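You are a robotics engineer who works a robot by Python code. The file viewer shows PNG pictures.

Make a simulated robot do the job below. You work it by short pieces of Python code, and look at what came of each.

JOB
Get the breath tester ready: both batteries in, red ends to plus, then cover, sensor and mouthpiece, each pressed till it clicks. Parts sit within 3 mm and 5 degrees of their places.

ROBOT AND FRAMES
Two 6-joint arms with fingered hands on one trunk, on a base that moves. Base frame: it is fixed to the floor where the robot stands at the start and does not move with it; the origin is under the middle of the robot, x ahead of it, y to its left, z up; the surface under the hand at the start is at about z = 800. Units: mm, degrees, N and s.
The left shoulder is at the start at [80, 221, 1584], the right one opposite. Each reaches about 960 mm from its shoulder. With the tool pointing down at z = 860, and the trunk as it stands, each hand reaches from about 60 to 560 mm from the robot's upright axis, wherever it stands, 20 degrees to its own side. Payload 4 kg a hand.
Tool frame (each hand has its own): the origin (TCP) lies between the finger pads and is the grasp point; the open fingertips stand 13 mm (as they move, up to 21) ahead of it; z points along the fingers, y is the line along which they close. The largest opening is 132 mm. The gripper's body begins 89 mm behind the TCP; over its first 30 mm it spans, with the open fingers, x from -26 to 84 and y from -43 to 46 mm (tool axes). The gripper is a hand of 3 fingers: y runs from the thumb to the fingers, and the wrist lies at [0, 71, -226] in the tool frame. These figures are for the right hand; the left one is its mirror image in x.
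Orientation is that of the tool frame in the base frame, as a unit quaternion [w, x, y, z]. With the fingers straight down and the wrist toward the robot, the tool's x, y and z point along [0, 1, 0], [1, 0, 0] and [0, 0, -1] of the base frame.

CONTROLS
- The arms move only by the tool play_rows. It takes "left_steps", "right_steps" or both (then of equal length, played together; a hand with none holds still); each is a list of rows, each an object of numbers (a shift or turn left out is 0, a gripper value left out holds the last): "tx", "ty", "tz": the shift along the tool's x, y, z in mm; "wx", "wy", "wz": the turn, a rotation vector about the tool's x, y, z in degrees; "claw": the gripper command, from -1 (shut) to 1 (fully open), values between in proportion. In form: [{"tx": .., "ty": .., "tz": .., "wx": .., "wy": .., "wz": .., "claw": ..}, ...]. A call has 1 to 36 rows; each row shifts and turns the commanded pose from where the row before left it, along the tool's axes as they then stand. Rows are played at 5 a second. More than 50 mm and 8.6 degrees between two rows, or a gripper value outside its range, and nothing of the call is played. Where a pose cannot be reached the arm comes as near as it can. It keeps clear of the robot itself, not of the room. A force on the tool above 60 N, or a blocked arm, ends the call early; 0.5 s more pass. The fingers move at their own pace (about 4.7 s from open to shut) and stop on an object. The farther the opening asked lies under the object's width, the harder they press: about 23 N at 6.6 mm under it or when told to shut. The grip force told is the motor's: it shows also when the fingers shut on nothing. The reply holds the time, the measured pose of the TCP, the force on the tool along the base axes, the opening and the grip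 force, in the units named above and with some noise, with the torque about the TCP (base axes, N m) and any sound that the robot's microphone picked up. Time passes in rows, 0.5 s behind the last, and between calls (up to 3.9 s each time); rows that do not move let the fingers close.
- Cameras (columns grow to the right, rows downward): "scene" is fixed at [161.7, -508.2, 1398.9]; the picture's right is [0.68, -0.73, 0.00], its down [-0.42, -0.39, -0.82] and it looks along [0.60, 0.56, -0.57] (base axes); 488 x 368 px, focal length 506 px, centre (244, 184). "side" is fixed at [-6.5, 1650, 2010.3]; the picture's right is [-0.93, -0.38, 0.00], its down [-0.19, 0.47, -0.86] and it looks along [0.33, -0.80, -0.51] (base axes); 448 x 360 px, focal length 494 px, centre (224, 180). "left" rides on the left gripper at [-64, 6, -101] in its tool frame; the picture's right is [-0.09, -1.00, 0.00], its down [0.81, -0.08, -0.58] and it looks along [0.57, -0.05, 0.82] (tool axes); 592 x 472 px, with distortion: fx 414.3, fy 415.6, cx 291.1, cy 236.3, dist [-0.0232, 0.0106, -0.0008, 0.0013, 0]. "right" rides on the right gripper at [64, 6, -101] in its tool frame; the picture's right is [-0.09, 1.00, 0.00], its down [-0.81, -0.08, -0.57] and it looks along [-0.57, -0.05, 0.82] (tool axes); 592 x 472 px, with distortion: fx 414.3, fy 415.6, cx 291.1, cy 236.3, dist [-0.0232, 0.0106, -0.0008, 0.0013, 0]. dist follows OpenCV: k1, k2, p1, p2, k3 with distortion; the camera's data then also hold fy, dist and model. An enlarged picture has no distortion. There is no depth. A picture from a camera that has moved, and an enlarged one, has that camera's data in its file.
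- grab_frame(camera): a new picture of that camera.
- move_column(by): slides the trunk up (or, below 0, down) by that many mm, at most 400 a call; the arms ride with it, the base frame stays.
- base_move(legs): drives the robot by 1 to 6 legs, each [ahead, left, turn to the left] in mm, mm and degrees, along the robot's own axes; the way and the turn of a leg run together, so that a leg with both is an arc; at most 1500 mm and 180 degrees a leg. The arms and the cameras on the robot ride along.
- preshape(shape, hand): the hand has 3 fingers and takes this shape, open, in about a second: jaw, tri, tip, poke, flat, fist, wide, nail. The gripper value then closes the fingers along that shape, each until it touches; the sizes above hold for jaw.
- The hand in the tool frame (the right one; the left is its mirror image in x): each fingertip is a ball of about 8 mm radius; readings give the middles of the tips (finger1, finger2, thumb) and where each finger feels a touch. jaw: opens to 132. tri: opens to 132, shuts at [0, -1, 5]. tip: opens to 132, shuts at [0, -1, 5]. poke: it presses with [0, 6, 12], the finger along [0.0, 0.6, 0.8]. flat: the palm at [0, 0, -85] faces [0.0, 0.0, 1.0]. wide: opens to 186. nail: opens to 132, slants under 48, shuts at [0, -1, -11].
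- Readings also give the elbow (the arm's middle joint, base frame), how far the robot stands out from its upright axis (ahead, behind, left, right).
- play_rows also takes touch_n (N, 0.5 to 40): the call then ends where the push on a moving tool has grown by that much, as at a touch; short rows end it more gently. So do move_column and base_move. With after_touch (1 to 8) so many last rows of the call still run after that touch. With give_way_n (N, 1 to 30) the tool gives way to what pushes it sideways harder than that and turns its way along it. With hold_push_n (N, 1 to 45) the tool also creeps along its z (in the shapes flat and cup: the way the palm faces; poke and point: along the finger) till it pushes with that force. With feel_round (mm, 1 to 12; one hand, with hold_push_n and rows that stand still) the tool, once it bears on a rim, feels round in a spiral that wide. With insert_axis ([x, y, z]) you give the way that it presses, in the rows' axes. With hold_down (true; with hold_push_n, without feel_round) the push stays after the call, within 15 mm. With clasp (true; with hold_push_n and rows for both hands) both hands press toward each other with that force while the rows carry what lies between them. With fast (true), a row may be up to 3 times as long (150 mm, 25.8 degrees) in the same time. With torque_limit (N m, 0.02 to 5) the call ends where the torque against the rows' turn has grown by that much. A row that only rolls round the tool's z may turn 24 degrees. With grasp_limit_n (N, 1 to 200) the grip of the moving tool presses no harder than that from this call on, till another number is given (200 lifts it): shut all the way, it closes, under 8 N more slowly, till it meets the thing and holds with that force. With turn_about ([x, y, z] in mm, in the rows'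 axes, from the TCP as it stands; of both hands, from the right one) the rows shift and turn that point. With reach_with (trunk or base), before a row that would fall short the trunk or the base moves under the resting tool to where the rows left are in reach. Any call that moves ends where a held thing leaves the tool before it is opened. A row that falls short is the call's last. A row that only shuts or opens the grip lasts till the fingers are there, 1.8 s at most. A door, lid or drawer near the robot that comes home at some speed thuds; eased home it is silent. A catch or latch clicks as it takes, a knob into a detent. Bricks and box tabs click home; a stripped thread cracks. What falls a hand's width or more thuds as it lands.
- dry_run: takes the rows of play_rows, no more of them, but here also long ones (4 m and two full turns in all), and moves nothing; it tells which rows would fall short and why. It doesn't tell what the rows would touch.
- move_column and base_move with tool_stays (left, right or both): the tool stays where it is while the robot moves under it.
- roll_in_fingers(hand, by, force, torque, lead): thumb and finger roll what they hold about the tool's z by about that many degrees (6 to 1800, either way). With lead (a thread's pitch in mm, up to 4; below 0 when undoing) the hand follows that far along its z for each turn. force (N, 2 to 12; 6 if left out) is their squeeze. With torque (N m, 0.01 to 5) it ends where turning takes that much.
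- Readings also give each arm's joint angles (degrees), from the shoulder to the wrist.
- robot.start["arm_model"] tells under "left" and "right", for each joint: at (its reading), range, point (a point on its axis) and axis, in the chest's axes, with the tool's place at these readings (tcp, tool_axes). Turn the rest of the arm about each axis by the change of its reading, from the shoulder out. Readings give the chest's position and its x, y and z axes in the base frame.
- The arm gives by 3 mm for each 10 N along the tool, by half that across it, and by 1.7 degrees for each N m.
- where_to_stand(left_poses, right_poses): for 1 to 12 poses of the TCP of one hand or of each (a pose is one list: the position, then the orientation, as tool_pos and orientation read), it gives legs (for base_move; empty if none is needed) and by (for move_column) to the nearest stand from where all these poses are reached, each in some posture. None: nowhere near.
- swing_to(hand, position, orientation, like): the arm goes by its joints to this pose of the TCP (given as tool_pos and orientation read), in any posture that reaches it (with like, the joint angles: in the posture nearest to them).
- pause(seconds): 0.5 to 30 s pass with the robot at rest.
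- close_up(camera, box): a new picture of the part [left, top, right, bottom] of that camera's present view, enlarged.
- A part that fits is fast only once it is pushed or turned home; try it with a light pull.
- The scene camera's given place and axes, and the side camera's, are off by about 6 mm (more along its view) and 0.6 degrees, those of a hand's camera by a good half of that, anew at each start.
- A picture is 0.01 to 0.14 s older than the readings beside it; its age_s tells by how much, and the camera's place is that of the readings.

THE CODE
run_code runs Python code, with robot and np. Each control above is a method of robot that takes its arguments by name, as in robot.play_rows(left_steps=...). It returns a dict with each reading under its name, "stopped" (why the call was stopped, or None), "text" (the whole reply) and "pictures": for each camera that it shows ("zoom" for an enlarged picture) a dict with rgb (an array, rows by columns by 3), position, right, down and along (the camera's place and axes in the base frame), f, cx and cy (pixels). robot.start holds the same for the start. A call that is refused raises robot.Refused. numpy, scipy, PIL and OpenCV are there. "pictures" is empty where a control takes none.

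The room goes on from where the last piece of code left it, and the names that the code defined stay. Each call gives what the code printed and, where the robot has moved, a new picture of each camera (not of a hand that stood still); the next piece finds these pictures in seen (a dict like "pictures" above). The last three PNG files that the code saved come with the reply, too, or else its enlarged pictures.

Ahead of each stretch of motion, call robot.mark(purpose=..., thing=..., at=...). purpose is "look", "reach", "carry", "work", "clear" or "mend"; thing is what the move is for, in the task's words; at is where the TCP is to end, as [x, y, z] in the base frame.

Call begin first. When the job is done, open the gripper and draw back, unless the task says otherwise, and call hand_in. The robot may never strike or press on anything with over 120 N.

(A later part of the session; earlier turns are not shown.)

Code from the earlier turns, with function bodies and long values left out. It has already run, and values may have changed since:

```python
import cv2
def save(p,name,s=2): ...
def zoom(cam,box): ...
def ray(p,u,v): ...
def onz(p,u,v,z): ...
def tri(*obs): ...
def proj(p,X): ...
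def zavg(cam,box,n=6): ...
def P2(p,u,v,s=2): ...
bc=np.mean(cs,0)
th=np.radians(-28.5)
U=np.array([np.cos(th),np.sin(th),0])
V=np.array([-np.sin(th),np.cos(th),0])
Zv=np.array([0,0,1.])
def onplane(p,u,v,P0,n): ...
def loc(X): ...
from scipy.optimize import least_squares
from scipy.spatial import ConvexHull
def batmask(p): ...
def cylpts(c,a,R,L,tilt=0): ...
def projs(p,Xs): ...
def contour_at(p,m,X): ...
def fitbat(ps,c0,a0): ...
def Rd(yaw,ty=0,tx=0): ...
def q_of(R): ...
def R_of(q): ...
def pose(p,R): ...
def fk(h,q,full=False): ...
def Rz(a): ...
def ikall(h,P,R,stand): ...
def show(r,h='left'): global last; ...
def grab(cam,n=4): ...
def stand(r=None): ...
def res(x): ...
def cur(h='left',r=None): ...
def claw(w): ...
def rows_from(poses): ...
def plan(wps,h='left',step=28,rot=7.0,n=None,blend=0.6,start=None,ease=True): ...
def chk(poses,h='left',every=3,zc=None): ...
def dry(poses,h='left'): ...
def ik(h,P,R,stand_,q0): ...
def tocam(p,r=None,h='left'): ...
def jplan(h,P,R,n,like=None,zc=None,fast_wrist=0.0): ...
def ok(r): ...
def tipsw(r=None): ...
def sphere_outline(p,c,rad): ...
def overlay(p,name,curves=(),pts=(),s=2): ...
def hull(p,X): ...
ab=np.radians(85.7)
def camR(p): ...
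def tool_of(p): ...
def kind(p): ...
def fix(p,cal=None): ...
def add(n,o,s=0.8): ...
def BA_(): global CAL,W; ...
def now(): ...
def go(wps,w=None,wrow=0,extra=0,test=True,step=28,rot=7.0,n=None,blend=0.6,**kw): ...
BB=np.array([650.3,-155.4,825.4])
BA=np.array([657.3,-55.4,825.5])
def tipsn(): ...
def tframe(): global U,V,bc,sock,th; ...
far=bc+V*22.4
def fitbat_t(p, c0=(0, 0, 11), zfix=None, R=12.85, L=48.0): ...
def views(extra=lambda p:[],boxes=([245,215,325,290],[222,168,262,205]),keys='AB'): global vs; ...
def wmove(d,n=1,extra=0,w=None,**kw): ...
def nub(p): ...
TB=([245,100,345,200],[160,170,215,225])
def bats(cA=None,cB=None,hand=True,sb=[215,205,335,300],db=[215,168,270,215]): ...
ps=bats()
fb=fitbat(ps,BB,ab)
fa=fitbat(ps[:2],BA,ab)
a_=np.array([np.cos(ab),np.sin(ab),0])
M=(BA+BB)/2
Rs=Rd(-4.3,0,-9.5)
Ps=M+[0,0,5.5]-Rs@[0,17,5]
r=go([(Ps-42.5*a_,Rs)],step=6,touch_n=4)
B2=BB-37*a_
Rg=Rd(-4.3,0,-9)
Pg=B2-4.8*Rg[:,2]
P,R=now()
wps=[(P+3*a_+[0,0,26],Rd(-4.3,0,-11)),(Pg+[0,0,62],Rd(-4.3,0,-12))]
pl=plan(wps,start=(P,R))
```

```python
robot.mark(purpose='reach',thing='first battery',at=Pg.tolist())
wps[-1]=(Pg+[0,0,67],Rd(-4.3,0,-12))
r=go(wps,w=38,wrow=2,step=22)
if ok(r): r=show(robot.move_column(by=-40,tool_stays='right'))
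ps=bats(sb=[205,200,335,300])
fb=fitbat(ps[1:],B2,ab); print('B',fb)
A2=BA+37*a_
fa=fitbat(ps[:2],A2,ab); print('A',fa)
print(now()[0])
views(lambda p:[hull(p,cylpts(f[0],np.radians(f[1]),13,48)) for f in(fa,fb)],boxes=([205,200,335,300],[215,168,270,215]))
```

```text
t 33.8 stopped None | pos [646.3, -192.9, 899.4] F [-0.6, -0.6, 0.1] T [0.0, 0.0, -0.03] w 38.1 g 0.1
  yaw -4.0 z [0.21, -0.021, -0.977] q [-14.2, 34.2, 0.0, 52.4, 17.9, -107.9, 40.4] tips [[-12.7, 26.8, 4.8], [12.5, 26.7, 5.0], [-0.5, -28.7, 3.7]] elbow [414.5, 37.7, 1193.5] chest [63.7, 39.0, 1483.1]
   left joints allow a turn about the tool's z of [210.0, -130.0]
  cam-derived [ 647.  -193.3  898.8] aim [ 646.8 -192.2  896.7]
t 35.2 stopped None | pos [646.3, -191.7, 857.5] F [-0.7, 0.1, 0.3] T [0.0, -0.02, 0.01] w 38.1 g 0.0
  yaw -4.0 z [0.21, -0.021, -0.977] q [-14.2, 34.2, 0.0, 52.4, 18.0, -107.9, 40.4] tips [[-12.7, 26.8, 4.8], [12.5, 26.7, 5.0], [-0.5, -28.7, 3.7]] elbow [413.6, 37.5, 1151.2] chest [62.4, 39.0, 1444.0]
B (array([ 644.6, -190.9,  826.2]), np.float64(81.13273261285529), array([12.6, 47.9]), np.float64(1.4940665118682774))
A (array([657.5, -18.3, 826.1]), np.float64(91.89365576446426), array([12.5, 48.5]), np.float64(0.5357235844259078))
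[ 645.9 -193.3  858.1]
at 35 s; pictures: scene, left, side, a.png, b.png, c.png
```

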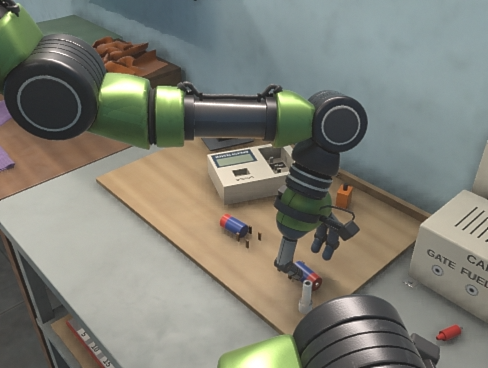

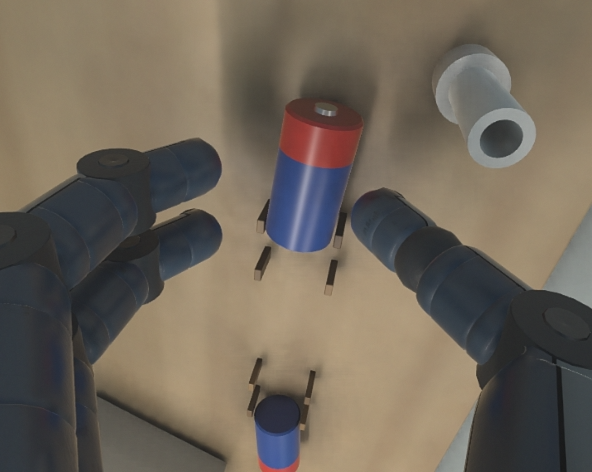

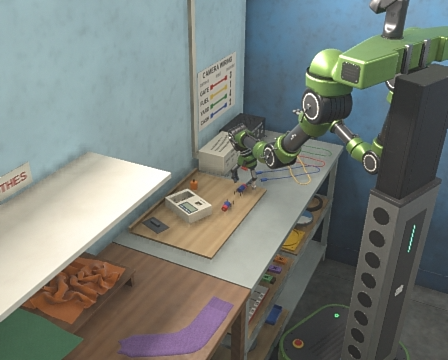

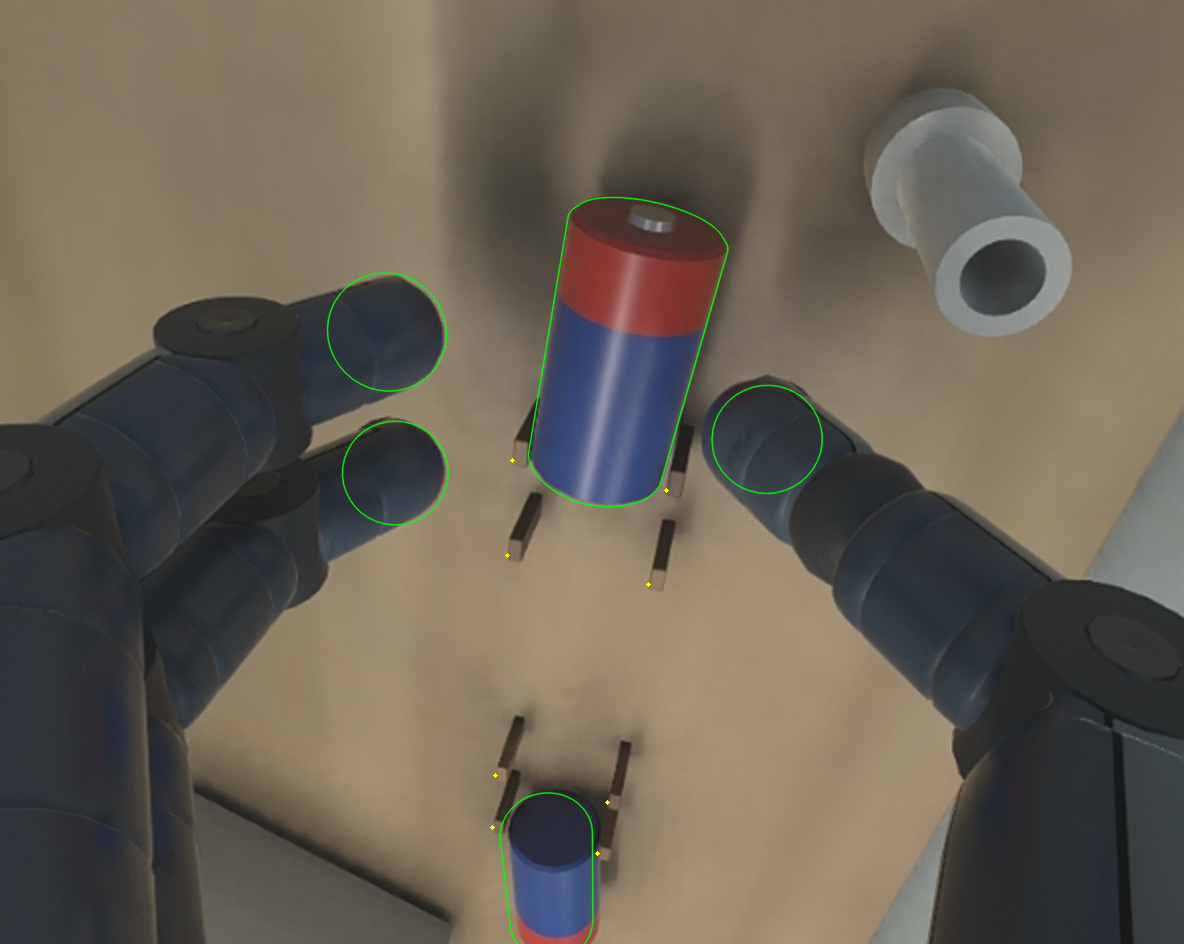

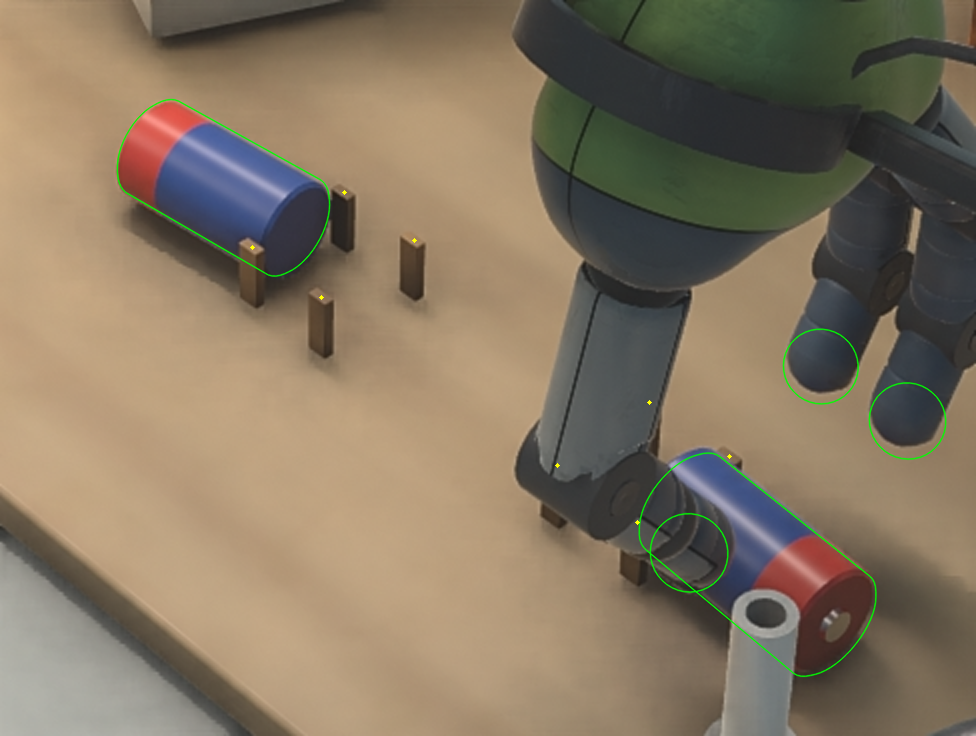

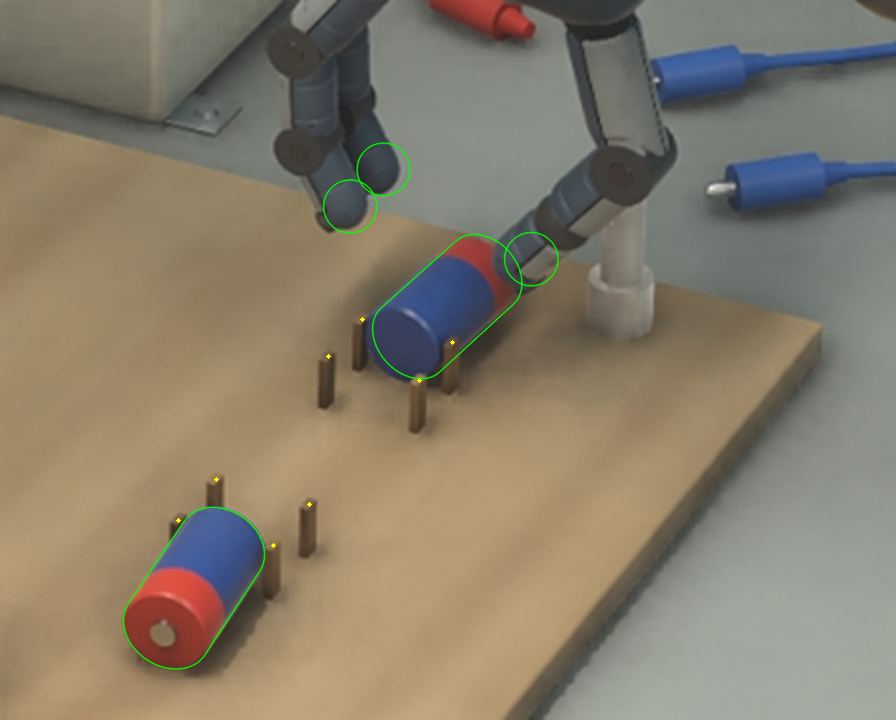

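```python
B2=np.array([644.4,-192.0,825.0]); Rg=Rd(-8.7,0,-8); Pg=B2-5.0*Rg[:,2]
r=go([(Pg+[0,0,8],Rg)],step=12)
r=go([(Pg,Rg)],step=4,touch_n=2.5)
r=show(robot.play_rows(left_steps=[{'claw':-1},{}],grasp_limit_n=14))
P,R=now(); print(R.T@(B2-P))
views(boxes=([245,215,345,300],[222,168,266,205]))
```

```text
t 36.4 stopped None | pos [644.6, -190.6, 839.1] F [0.3, 0.2, 0.6] T [-0.02, 0.01, 0.0] w 38.1 g 0.0
  yaw -8.9 z [0.14, -0.019, -0.99] q [-13.6, 39.0, 0.0, 40.1, 17.2, -105.8, 33.6] tips [[-12.7, 26.8, 4.8], [12.5, 26.7, 5.0], [-0.5, -28.7, 3.7]] elbow [434.5, 20.9, 1172.8] chest [62.5, 39.0, 1443.9]
   left joints allow a turn about the tool's z of [210.0, -130.0]
  cam-derived [ 645.7 -191.1  839.1] aim [ 643.7 -191.9  838. ]
t 38.0 stopped stopped in row 4 (left hand): the force on the tool changed by as much as was asked; the commanded pose now lies on the row's line, as far along as the tool got | pos [643.5, -193.8, 830.7] F [-0.1, 0.4, 1.8] T [0.04, 0.0, -0.03] w 38.4 g 0.0
  yaw -8.8 z [0.142, -0.018, -0.99] q [-13.8, 40.1, 0.0, 36.7, 17.1, -103.6, 33.2] tips [[-12.7, 26.8, 4.8], [12.5, 26.7, 5.0], [-0.5, -28.7, 3.7]] elbow [439.4, 20.1, 1180.9] chest [62.6, 39.0, 1443.9]
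   left_touch [None, None, [-0.4, -30.3, 13.2]]
   left joints allow a turn about the tool's z of [210.0, -130.0]
   stopped in row 4 (left hand) the force on the tool changed by as much as was asked; the commanded pose now lies on the row's line, as far along as the tool got
  cam-derived [ 643.2 -191.6  830.8] aim [ 643.7 -191.9  830. ]
t 39.4 stopped None | pos [642.9, -191.8, 831.0] F [-0.8, -0.5, 0.6] T [-0.02, 0.01, 0.06] w 22.3 g 14.4
  yaw -8.9 z [0.14, -0.019, -0.99] q [-13.9, 40.0, 0.0, 36.8, 17.1, -103.5, 33.2] tips [[-11.6, 19.5, 4.8], [11.1, 20.0, 5.0], [0.0, -17.4, 4.4]] elbow [436.9, 22.5, 1178.6] chest [62.6, 38.9, 1443.9]
   left_mean force [-0.42, 0.02, 0.65]
   left_touch [[-11.8, 14.9, 4.2], [10.8, 14.7, 3.7], [0.6, -12.3, 3.4]]
   right_mean force [0.09, -0.05, 0.08]
   left joints allow a turn about the tool's z of [210.0, -130.0]
[ 0.3 -0.7  4.4]
at 39 s; pictures: scene, left, side, a.png, b.png, c.png
```

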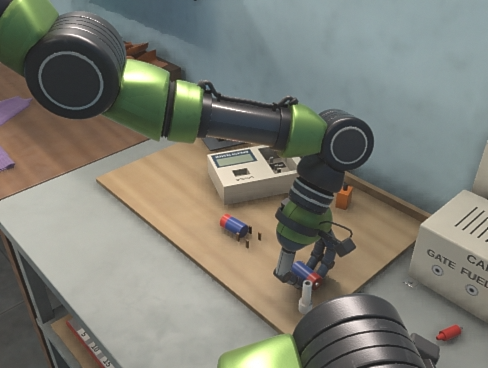

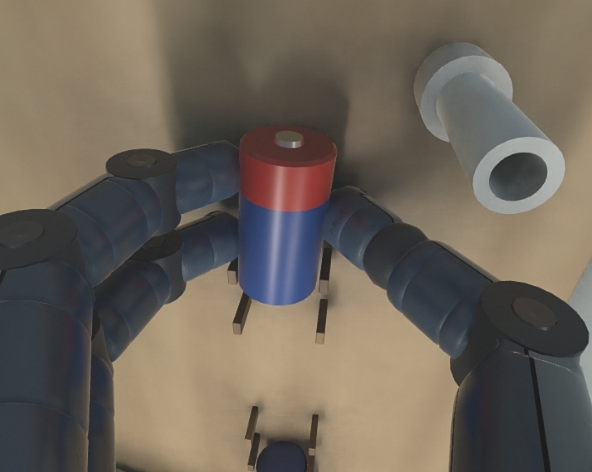

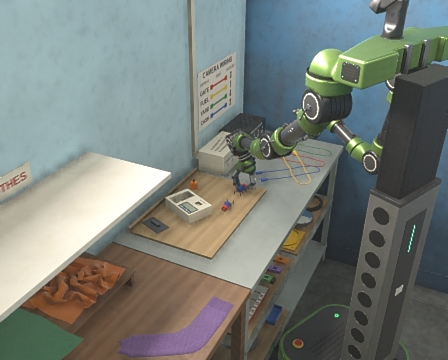

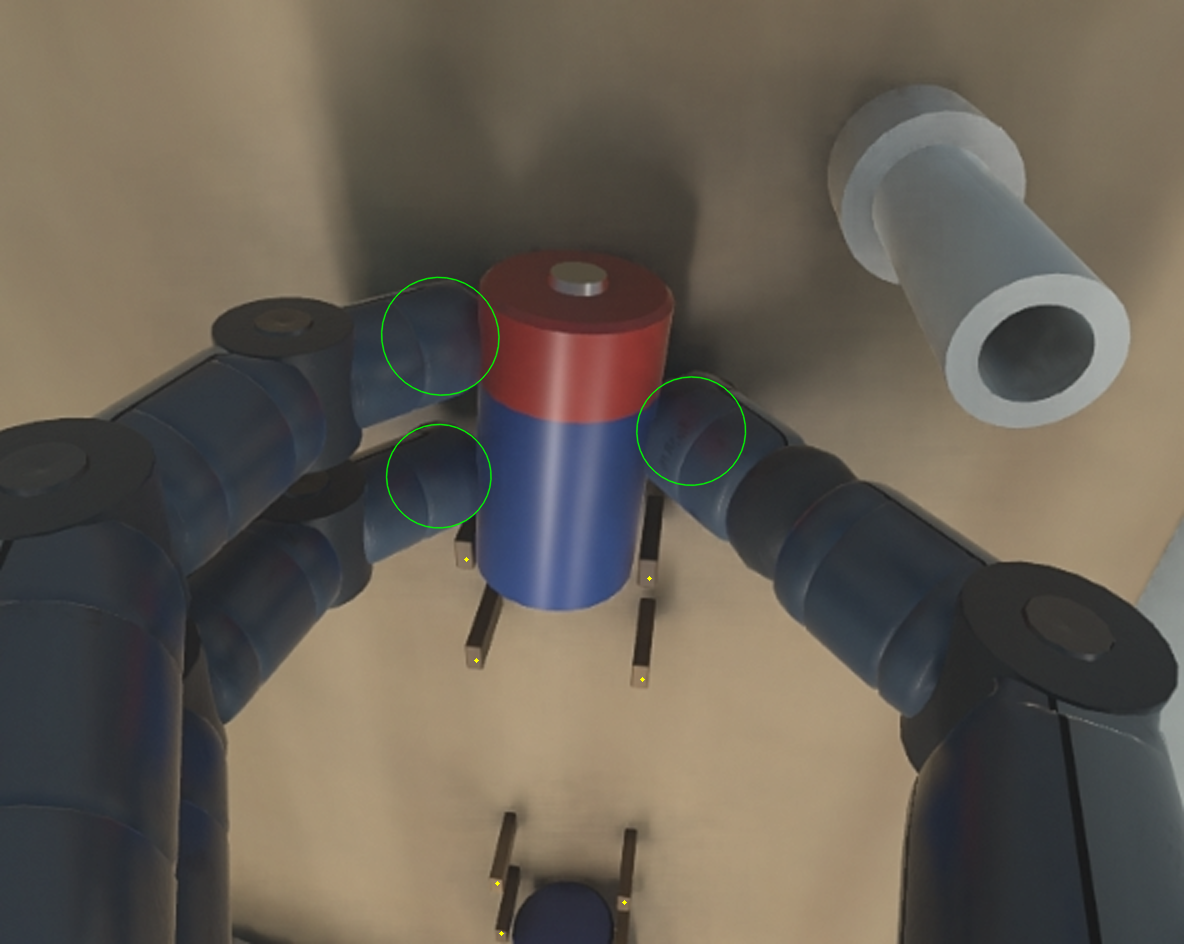

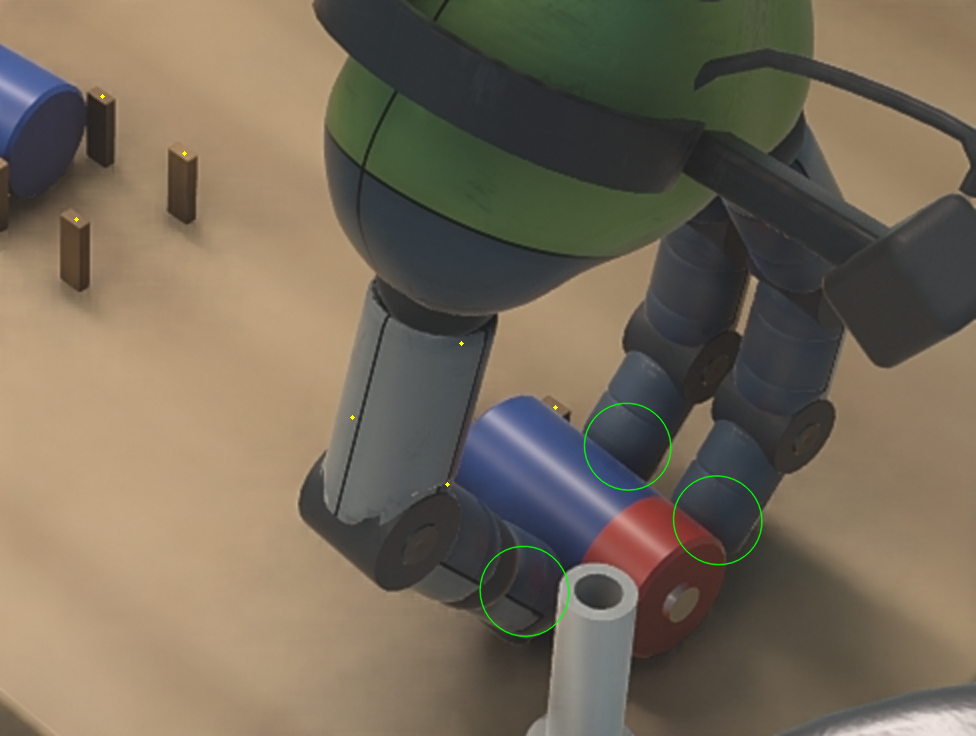

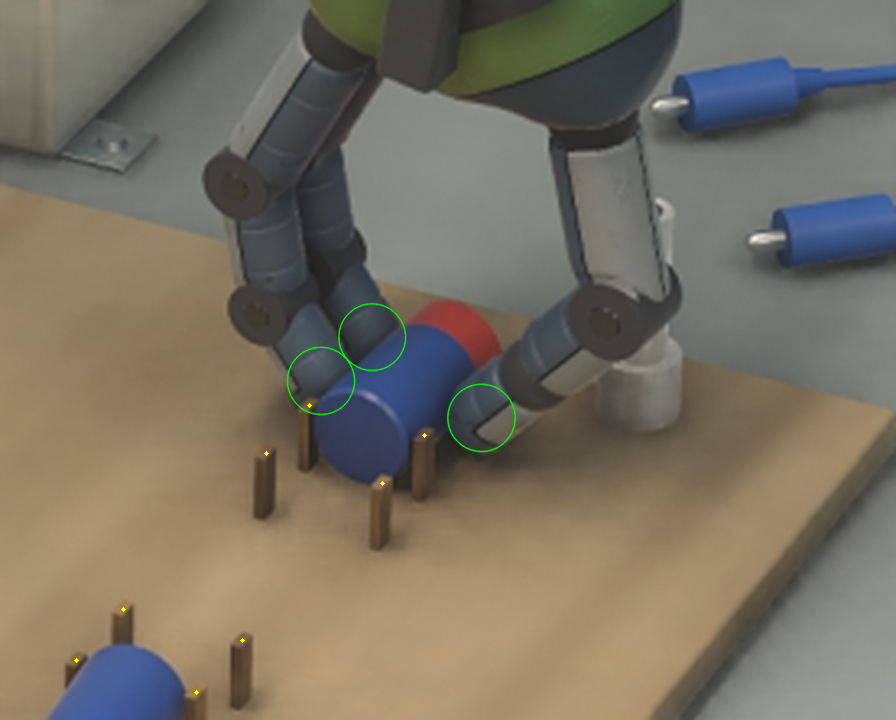

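```python
Rp=Rd(th-90,0,25); cb=np.array([0,1.2,3.5]); Pp=far-Rp@cb
robot.mark(purpose='carry',thing='first battery',at=(Pp+[0,0,7]).tolist())
P,R=now()
wps=[(P+[0,0,22],Rd(-9,0,-9)),([655,-170,875],Rd(-22,0,-18)),([715,-90,893],Rd(-60,0,-17)),([790,-15,908],Rd(-100,0,3)),(Pp+[0,0,56],Rp)]
pl=plan(wps,start=(P,R),step=22,rot=7); chk(pl,every=2); print(dry(pl))
r=go([(P+[0,0,12],R)],step=6,test=False)
if ok(r): r=go(wps,step=22,rot=7)
if ok(r): r=show(robot.move_column(by=-90,tool_stays='both'))
views(boxes=TB,keys='bts')
```

```text
0 [ 644. -192.  829.] [ -13.   44.    0.   28.   17. -100.   32.] 0.0 [ 446.    9. 1202.]
2 [ 647. -188.  856.] [ -13.   37.    0.   46.   15. -108.   31.] 0.0 [ 423.   30. 1169.]
4 [ 657. -168.  875.] [ -13.   30.    0.   62.    7. -113.   19.] 0.0 [ 397.   57. 1139.]
6 [ 678. -140.  882.] [  -9.   29.    0.   64.    0. -115.    1.] 2.3 [ 403.   69. 1137.]
7 [ 688. -126.  885.] [  -7.   29.    0.   64.   -3. -115.   -9.] 3.9 [ 408.   74. 1137.]
8 [ 699. -111.  888.] [  -5.   30.    0.   64.   -7. -115.  -18.] 3.1 [ 413.   79. 1138.]
10 [721. -84. 894.] [  -3.   31.    0.   62.  -14. -114.  -36.] 0.0 [ 427.   84. 1145.]
12 [744. -61. 899.] [  -2.   36.    0.   55.  -24. -111.  -50.] 0.0 [ 448.   76. 1163.]
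14 [766. -39. 903.] [  -1.   40.    0.   48.  -33. -106.  -62.] 0.0 [ 465.   70. 1181.]
16 [789. -15. 907.] [ -0.  43.   0.  42. -41. -99. -72.] 0.0 [ 479.   65. 1196.]
18 [817.  15. 905.] [ -0.  45.   0.  35. -52. -91. -75.] 0.0 [ 488.   61. 1207.]
20 [846.  46. 901.] [  0.  48.   0.  24. -63. -83. -73.] 0.0 [ 499.   58. 1222.]
21 [853.  54. 900.] [  1.  49.   0.  20. -67. -81. -72.] 0.0 [ 504.   57. 1229.]
left hand would fall short: row 6, 7, 8, 9, 10, 11, 12, 13, 14, 15, 16, 17, 18, 19, 20 (row 6: joint 5 at its end (1 is at the shoulder); short by 19.0 mm and 7.0 degrees; another posture of the arm reaches the last pose; with reach_with the robot looks for a place from which the rows are in reach)
t 40.6 stopped None | pos [644.6, -193.0, 842.1] F [-0.6, 0.3, -1.4] T [0.04, 0.02, 0.0] w 22.2 g 14.1
  yaw -8.9 z [0.14, -0.019, -0.99] q [-13.8, 38.8, 0.0, 41.3, 17.3, -106.7, 34.1] tips [[-11.6, 19.5, 4.8], [11.5, 19.2, 4.7], [0.0, -17.4, 4.4]] elbow [431.8, 24.7, 1175.7] chest [62.6, 38.9, 1443.9]
   left_touch [[-12.0, 14.0, 3.6], [11.1, 13.7, 3.1], [0.6, -12.7, 4.1]]
   left joints allow a turn about the tool's z of [210.0, -130.0]
  cam-derived [ 644.7 -191.9  843.1] aim [ 644.5 -192.3  841.5]
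left hand would fall short: row 5, 6, 7, 8, 9, 10, 11, 12, 13, 14, 15, 16, 17, 18, 19 (row 5: joint 5 at its end (1 is at the shoulder); short by 14.0 mm and 6.0 degrees; another posture of the arm reaches the last pose; with reach_with the robot looks for a place from which the rows are in reach)
0 [ 645. -192.  843.] [ -13.   42.    0.   35.   17. -104.   33.] 0.0 [ 438.   17. 1190.]
3 [ 655. -171.  872.] [ -13.   30.    0.   60.    9. -113.   22.] 0.0 [ 399.   54. 1141.]
5 [ 675. -144.  881.] [ -10.   29.    0.   63.    1. -115.    4.] 1.5 [ 402.   68. 1137.]
6 [ 686. -129.  884.] [  -8.   29.    0.   64.   -2. -115.   -6.] 3.7 [ 406.   73. 1137.]
7 [ 697. -115.  887.] [  -6.   30.    0.   64.   -6. -115.  -16.] 3.5 [ 412.   78. 1138.]
9 [719. -87. 894.] [  -3.   31.    0.   63.  -14. -114.  -34.] 0.0 [ 425.   84. 1144.]
12 [753. -52. 901.] [  -1.   38.    0.   52.  -28. -109.  -55.] 0.0 [ 456.   73. 1171.]
15 [788. -16. 907.] [ -0.  43.   0.  42. -40. -99. -72.] 0.0 [ 478.   65. 1195.]
18 [831.  30. 903.] [ -0.  46.   0.  30. -57. -87. -75.] 0.0 [ 492.   60. 1213.]
20 [853.  54. 900.] [  1.  49.   0.  20. -67. -81. -72.] 0.0 [ 504.   57. 1229.]
Traceback (most recent call last):
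  File "code38", line 8, in <module>
    if ok(r): r=go(wps,step=22,rot=7)
                ~~^^^^^^^^^^^^^^^^^^^
  File "code23", line 8, in go
    if 'every row' not in d: print(d); chk(pl); raise RuntimeError('short')
                                                ^^^^^^^^^^^^^^^^^^^^^^^^^^^
RuntimeError: short
at 41 s; pictures: scene, left, side
```

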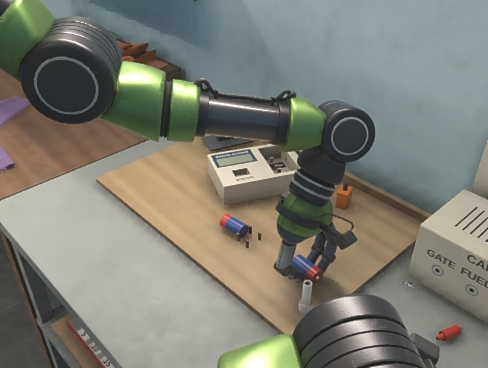

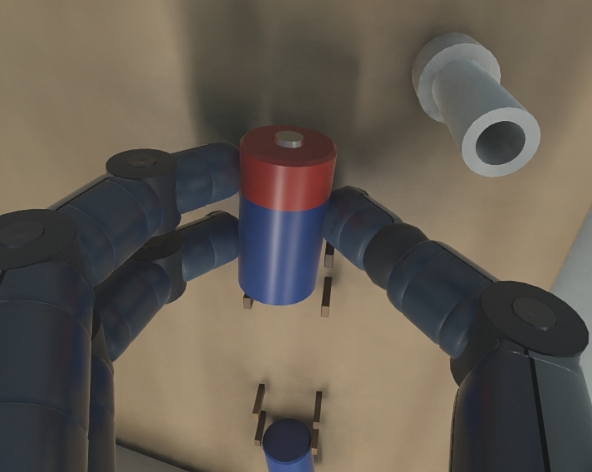

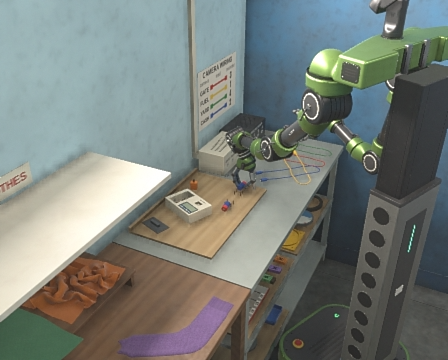

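```python
P,R=now()
wps=[(P+[1,2,14],Rd(-10,0,-14)),([660,-172,866],Rd(-22,0,-23)),([715,-115,876],Rd(-60,0,-22)),([775,-45,902],Rd(-100,0,-1)),(Pp+[0,0,56],Rp)]
r=go(wps,step=22,rot=7)
if ok(r): r=show(robot.move_column(by=-90,tool_stays='both'))
views(boxes=TB,keys='bts')
```

```text
t 45.5 stopped None | pos [851.0, 55.0, 898.9] F [0.1, -1.0, -0.8] T [-0.01, 0.0, 0.01] w 21.7 g 14.4
  yaw -118.3 z [0.201, 0.372, -0.906] q [0.2, 43.7, 0.0, 32.0, -65.8, -83.6, -77.0] tips [[-11.7, 18.2, 5.2], [11.5, 19.2, 4.7], [0.0, -17.4, 4.4]] elbow [487.7, 63.8, 1200.0] chest [65.3, 40.9, 1442.5]
   left_touch [[-12.6, 13.8, 4.2], [12.0, 14.1, 4.2], [0.1, -11.8, 3.8]]
   left joints allow a turn about the tool's z of [70.0, -10.0]
  cam-derived [851.7  54.7 899.4] aim [852.7  54.3 900. ]
t 47.5 stopped None | pos [849.9, 55.3, 900.3] F [0.2, 0.1, -1.0] T [0.02, 0.01, 0.01] w 21.7 g 13.9
  yaw -118.2 z [0.198, 0.373, -0.906] q [0.2, 38.6, 0.0, 56.5, -65.0, -91.7, -94.7] tips [[-11.7, 18.2, 5.2], [11.5, 19.2, 4.7], [0.0, -17.4, 4.4]] elbow [469.2, 76.7, 1081.2] chest [63.8, 42.0, 1353.6]
   left_touch [[-11.9, 14.1, 4.1], [12.4, 13.7, 4.4], [-0.2, -11.6, 4.1]]
at 48 s; pictures: scene, left, side, a.png, b.png, c.png
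```

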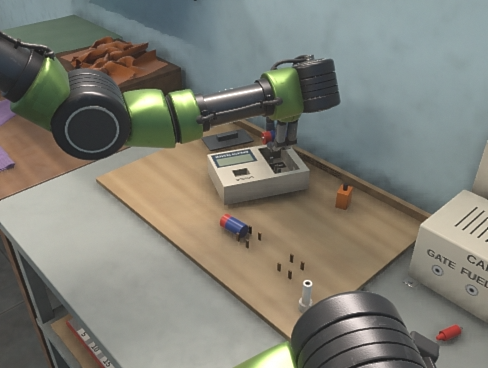

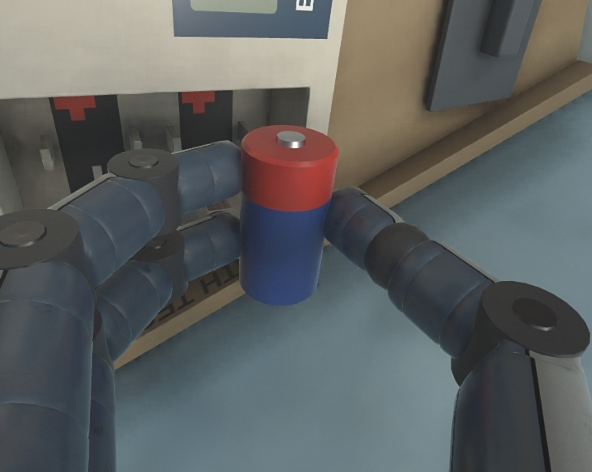

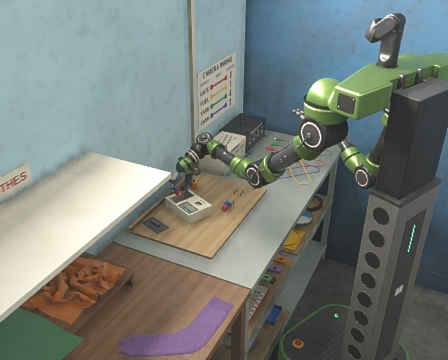

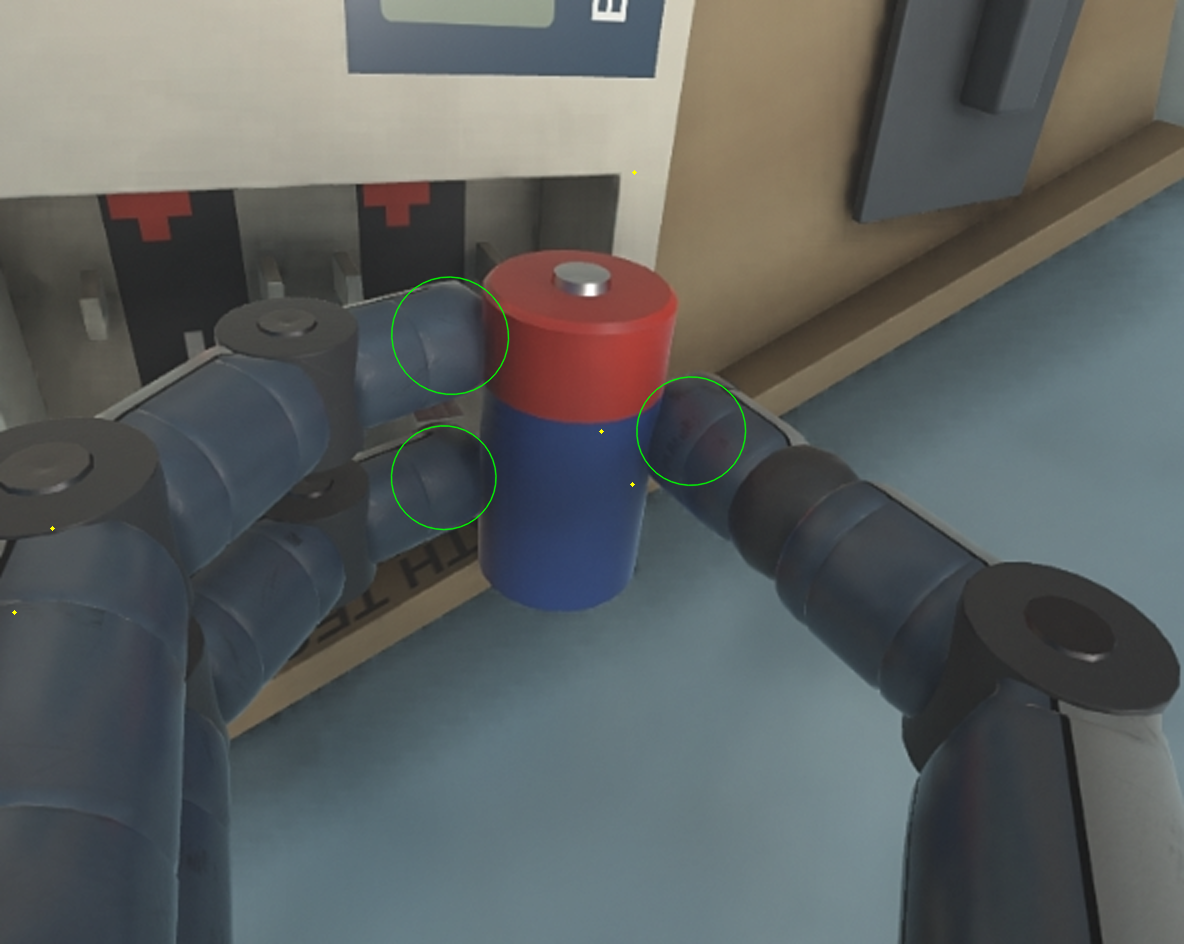

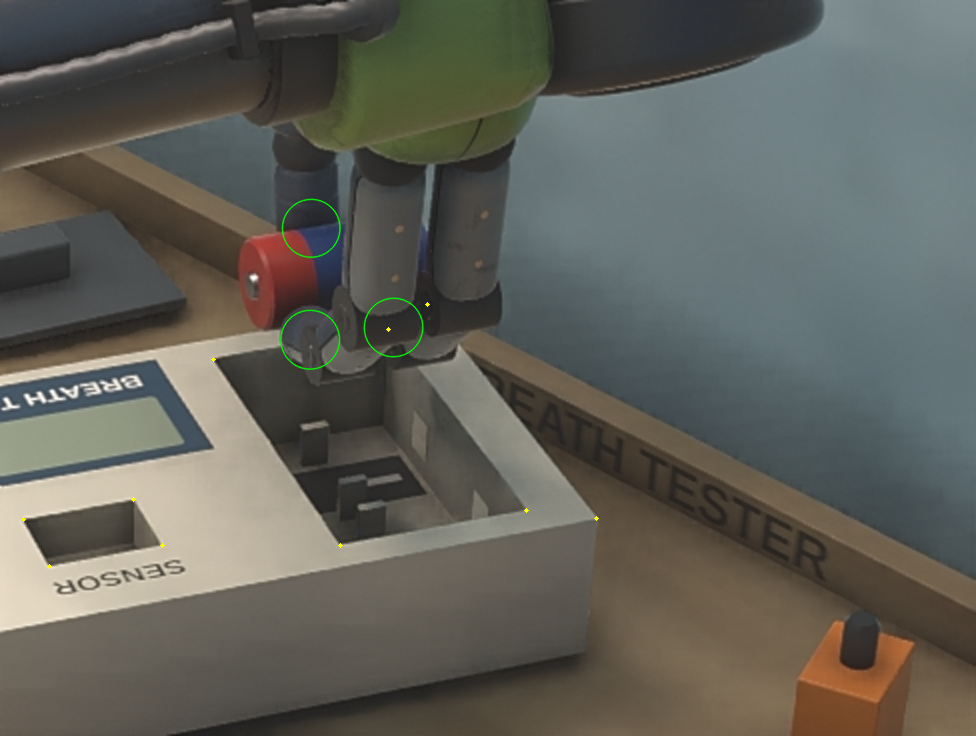

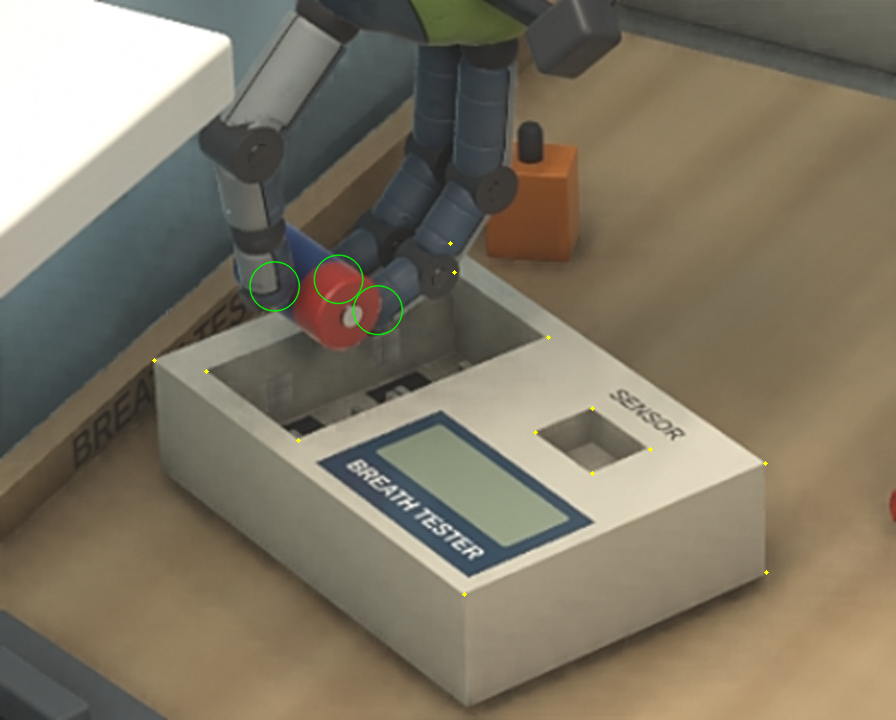

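```python
def loc(X): return np.array([(X-bc)@U,(X-bc)@V,X[2]])
X,e=tri(P2(fix(vs[1]),252,286),P2(fix(vs[2]),352,316)); print('nub fixed cams',loc(X),e)
hp=fix(vs[0])
def shifted(p,d):
    q=dict(p); q['position']=p['position']+d; return q
print('bay_l from hand',loc(onz(*P2(hp,620,174),bc[2])),'true',loc(W['bay_l']),'edge',loc(onz(*P2(hp,0,198),bc[2])))
print('clips',loc(onz(*P2(hp,93,318),bc[2]-20.5)),'labels',[loc(onz(*P2(hp,*q),bc[2]-32.7)) for q in [(100,196),(236,192),(357,186),(466,183)]])
def fitheld(hp,c0,a0,R=12.85,L=48.0,roi=None):
    g=hp['rgb'].astype(float); hsv=cv2.cvtColor(hp['rgb'],cv2.COLOR_RGB2HSV).astype(int)
    m=(((hsv[...,0]<7)|(hsv[...,0]>150))&(hsv[...,1]>70))|((hsv[...,0]>109)&(hsv[...,0]<=150)&(hsv[...,1]>95))
    m=cv2.morphologyEx(cv2.morphologyEx(m.astype(np.uint8),cv2.MORPH_CLOSE,np.ones((3,3))),cv2.MORPH_OPEN,np.ones((5,5)))
    c=contour_at(hp,m,c0)
    def res(x):
        H=ConvexHull(projs(hp,cylpts(x[:3],x[3],R,L)))
        return (c@H.equations[:,:2].T+H.equations[:,2]).max(1)+0.5
    r=least_squares(res,[*c0,a0],loss='soft_l1',f_scale=.5,x_scale=[1,1,1,.03]); return r.x[:3],np.degrees(r.x[3]),np.abs(r.fun).mean()
P,R=now(); f=fitheld(hp,P+R@cb,np.radians(th)); print(loc(f[0]),f[1:],'in tool',R.T@(f[0]-P))
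print('nub hand',loc(onz(*P2(hp,581,273),f[0][2])))
overlay(hp,'a.png',[hull(hp,cylpts(f[0],np.radians(f[1]),13,48))])
```

```text
nub fixed cams [-24.5  25.7 896.8] [0.1, 0.1]
bay_l from hand [-26.3  47.7 860.1] true [-26.6  50.5 860.1] edge [-26.8 -43.4 860.1]
clips [  0.1 -38.6 839.6] labels [array([-16.2, -34. , 827.4]), array([-15.8, -12.3, 827.4]), array([-15.9,   9.4, 827.4]), array([-15.5,  31.1, 827.4])]
[  0.2  23.6 896. ] (np.float64(-29.061446609482218), np.float64(0.6190453609505475)) in tool [2.1 0.9 3.8]
nub hand [-25.1  23.5 896. ]
at 48 s; pictures: a.png
```

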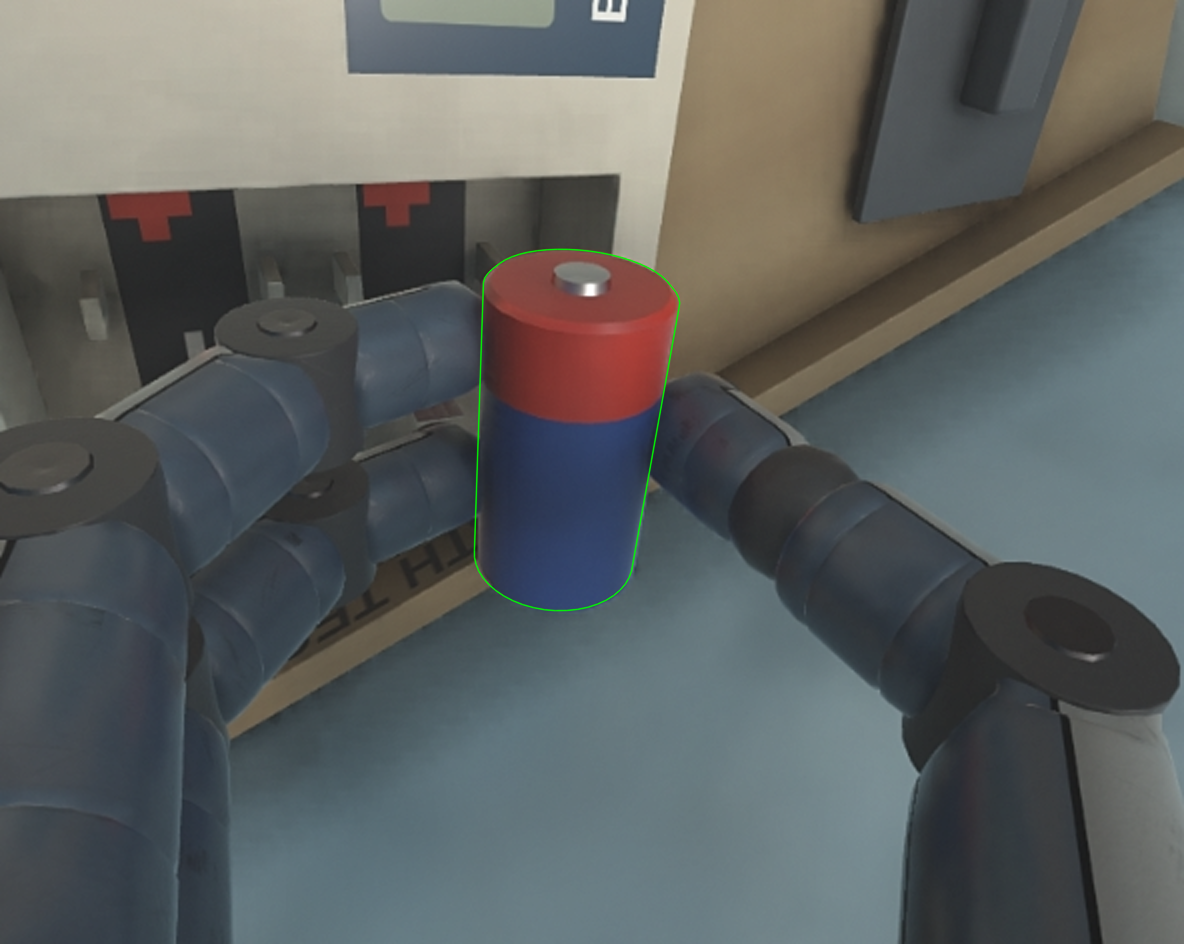

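```python
def rel(ds,w=None,wrow=0,extra=0,**kw):
    # rows from a list of world shifts (no turn)
    P,R=now(); rl=[dict(zip(('tx','ty','tz'),map(float,R.T@np.array(d,float)))) for d in ds]
    if w is not None: rl[wrow]['claw']=claw(w)
    return show(robot.play_rows(left_steps=rl+[{}]*extra,**kw))
r=rel([-2*V-9*Zv,-1.8*V-9*Zv]+[-4*Zv]*5+[-2.5*Zv]*5,touch_n=2.5)
TB2=([250,125,320,185],[162,178,204,216])
views(boxes=TB2,keys='bts'); print(loc(now()[0]))
```

```text
t 50.9 stopped stopped in row 12 (left hand): the force on the tool changed by as much as was asked; the commanded pose now lies on the row's line, as far along as the tool got | pos [849.3, 51.4, 854.0] F [1.1, -1.3, -1.1] T [-0.02, -0.01, 0.01] w 21.7 g 13.3
  yaw -118.2 z [0.2, 0.371, -0.907] q [-0.2, 39.8, 0.0, 46.9, -65.0, -88.5, -86.8] tips [[-11.7, 18.2, 5.2], [11.5, 19.2, 4.7], [-0.6, -18.4, 4.1]] elbow [473.8, 72.3, 1089.2] chest [64.1, 41.7, 1353.6]
   left_touch [[-11.3, 12.9, 4.3], [10.1, 14.7, 4.4], [0.2, -11.4, 3.3]]
   left joints allow a turn about the tool's z of [70.0, -30.0]
   stopped in row 12 (left hand) the force on the tool changed by as much as was asked; the commanded pose now lies on the row's line, as far along as the tool got
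[ -0.8  20.5 855.6]
at 51 s; pictures: scene, left, side, a.png, b.png, c.png
```

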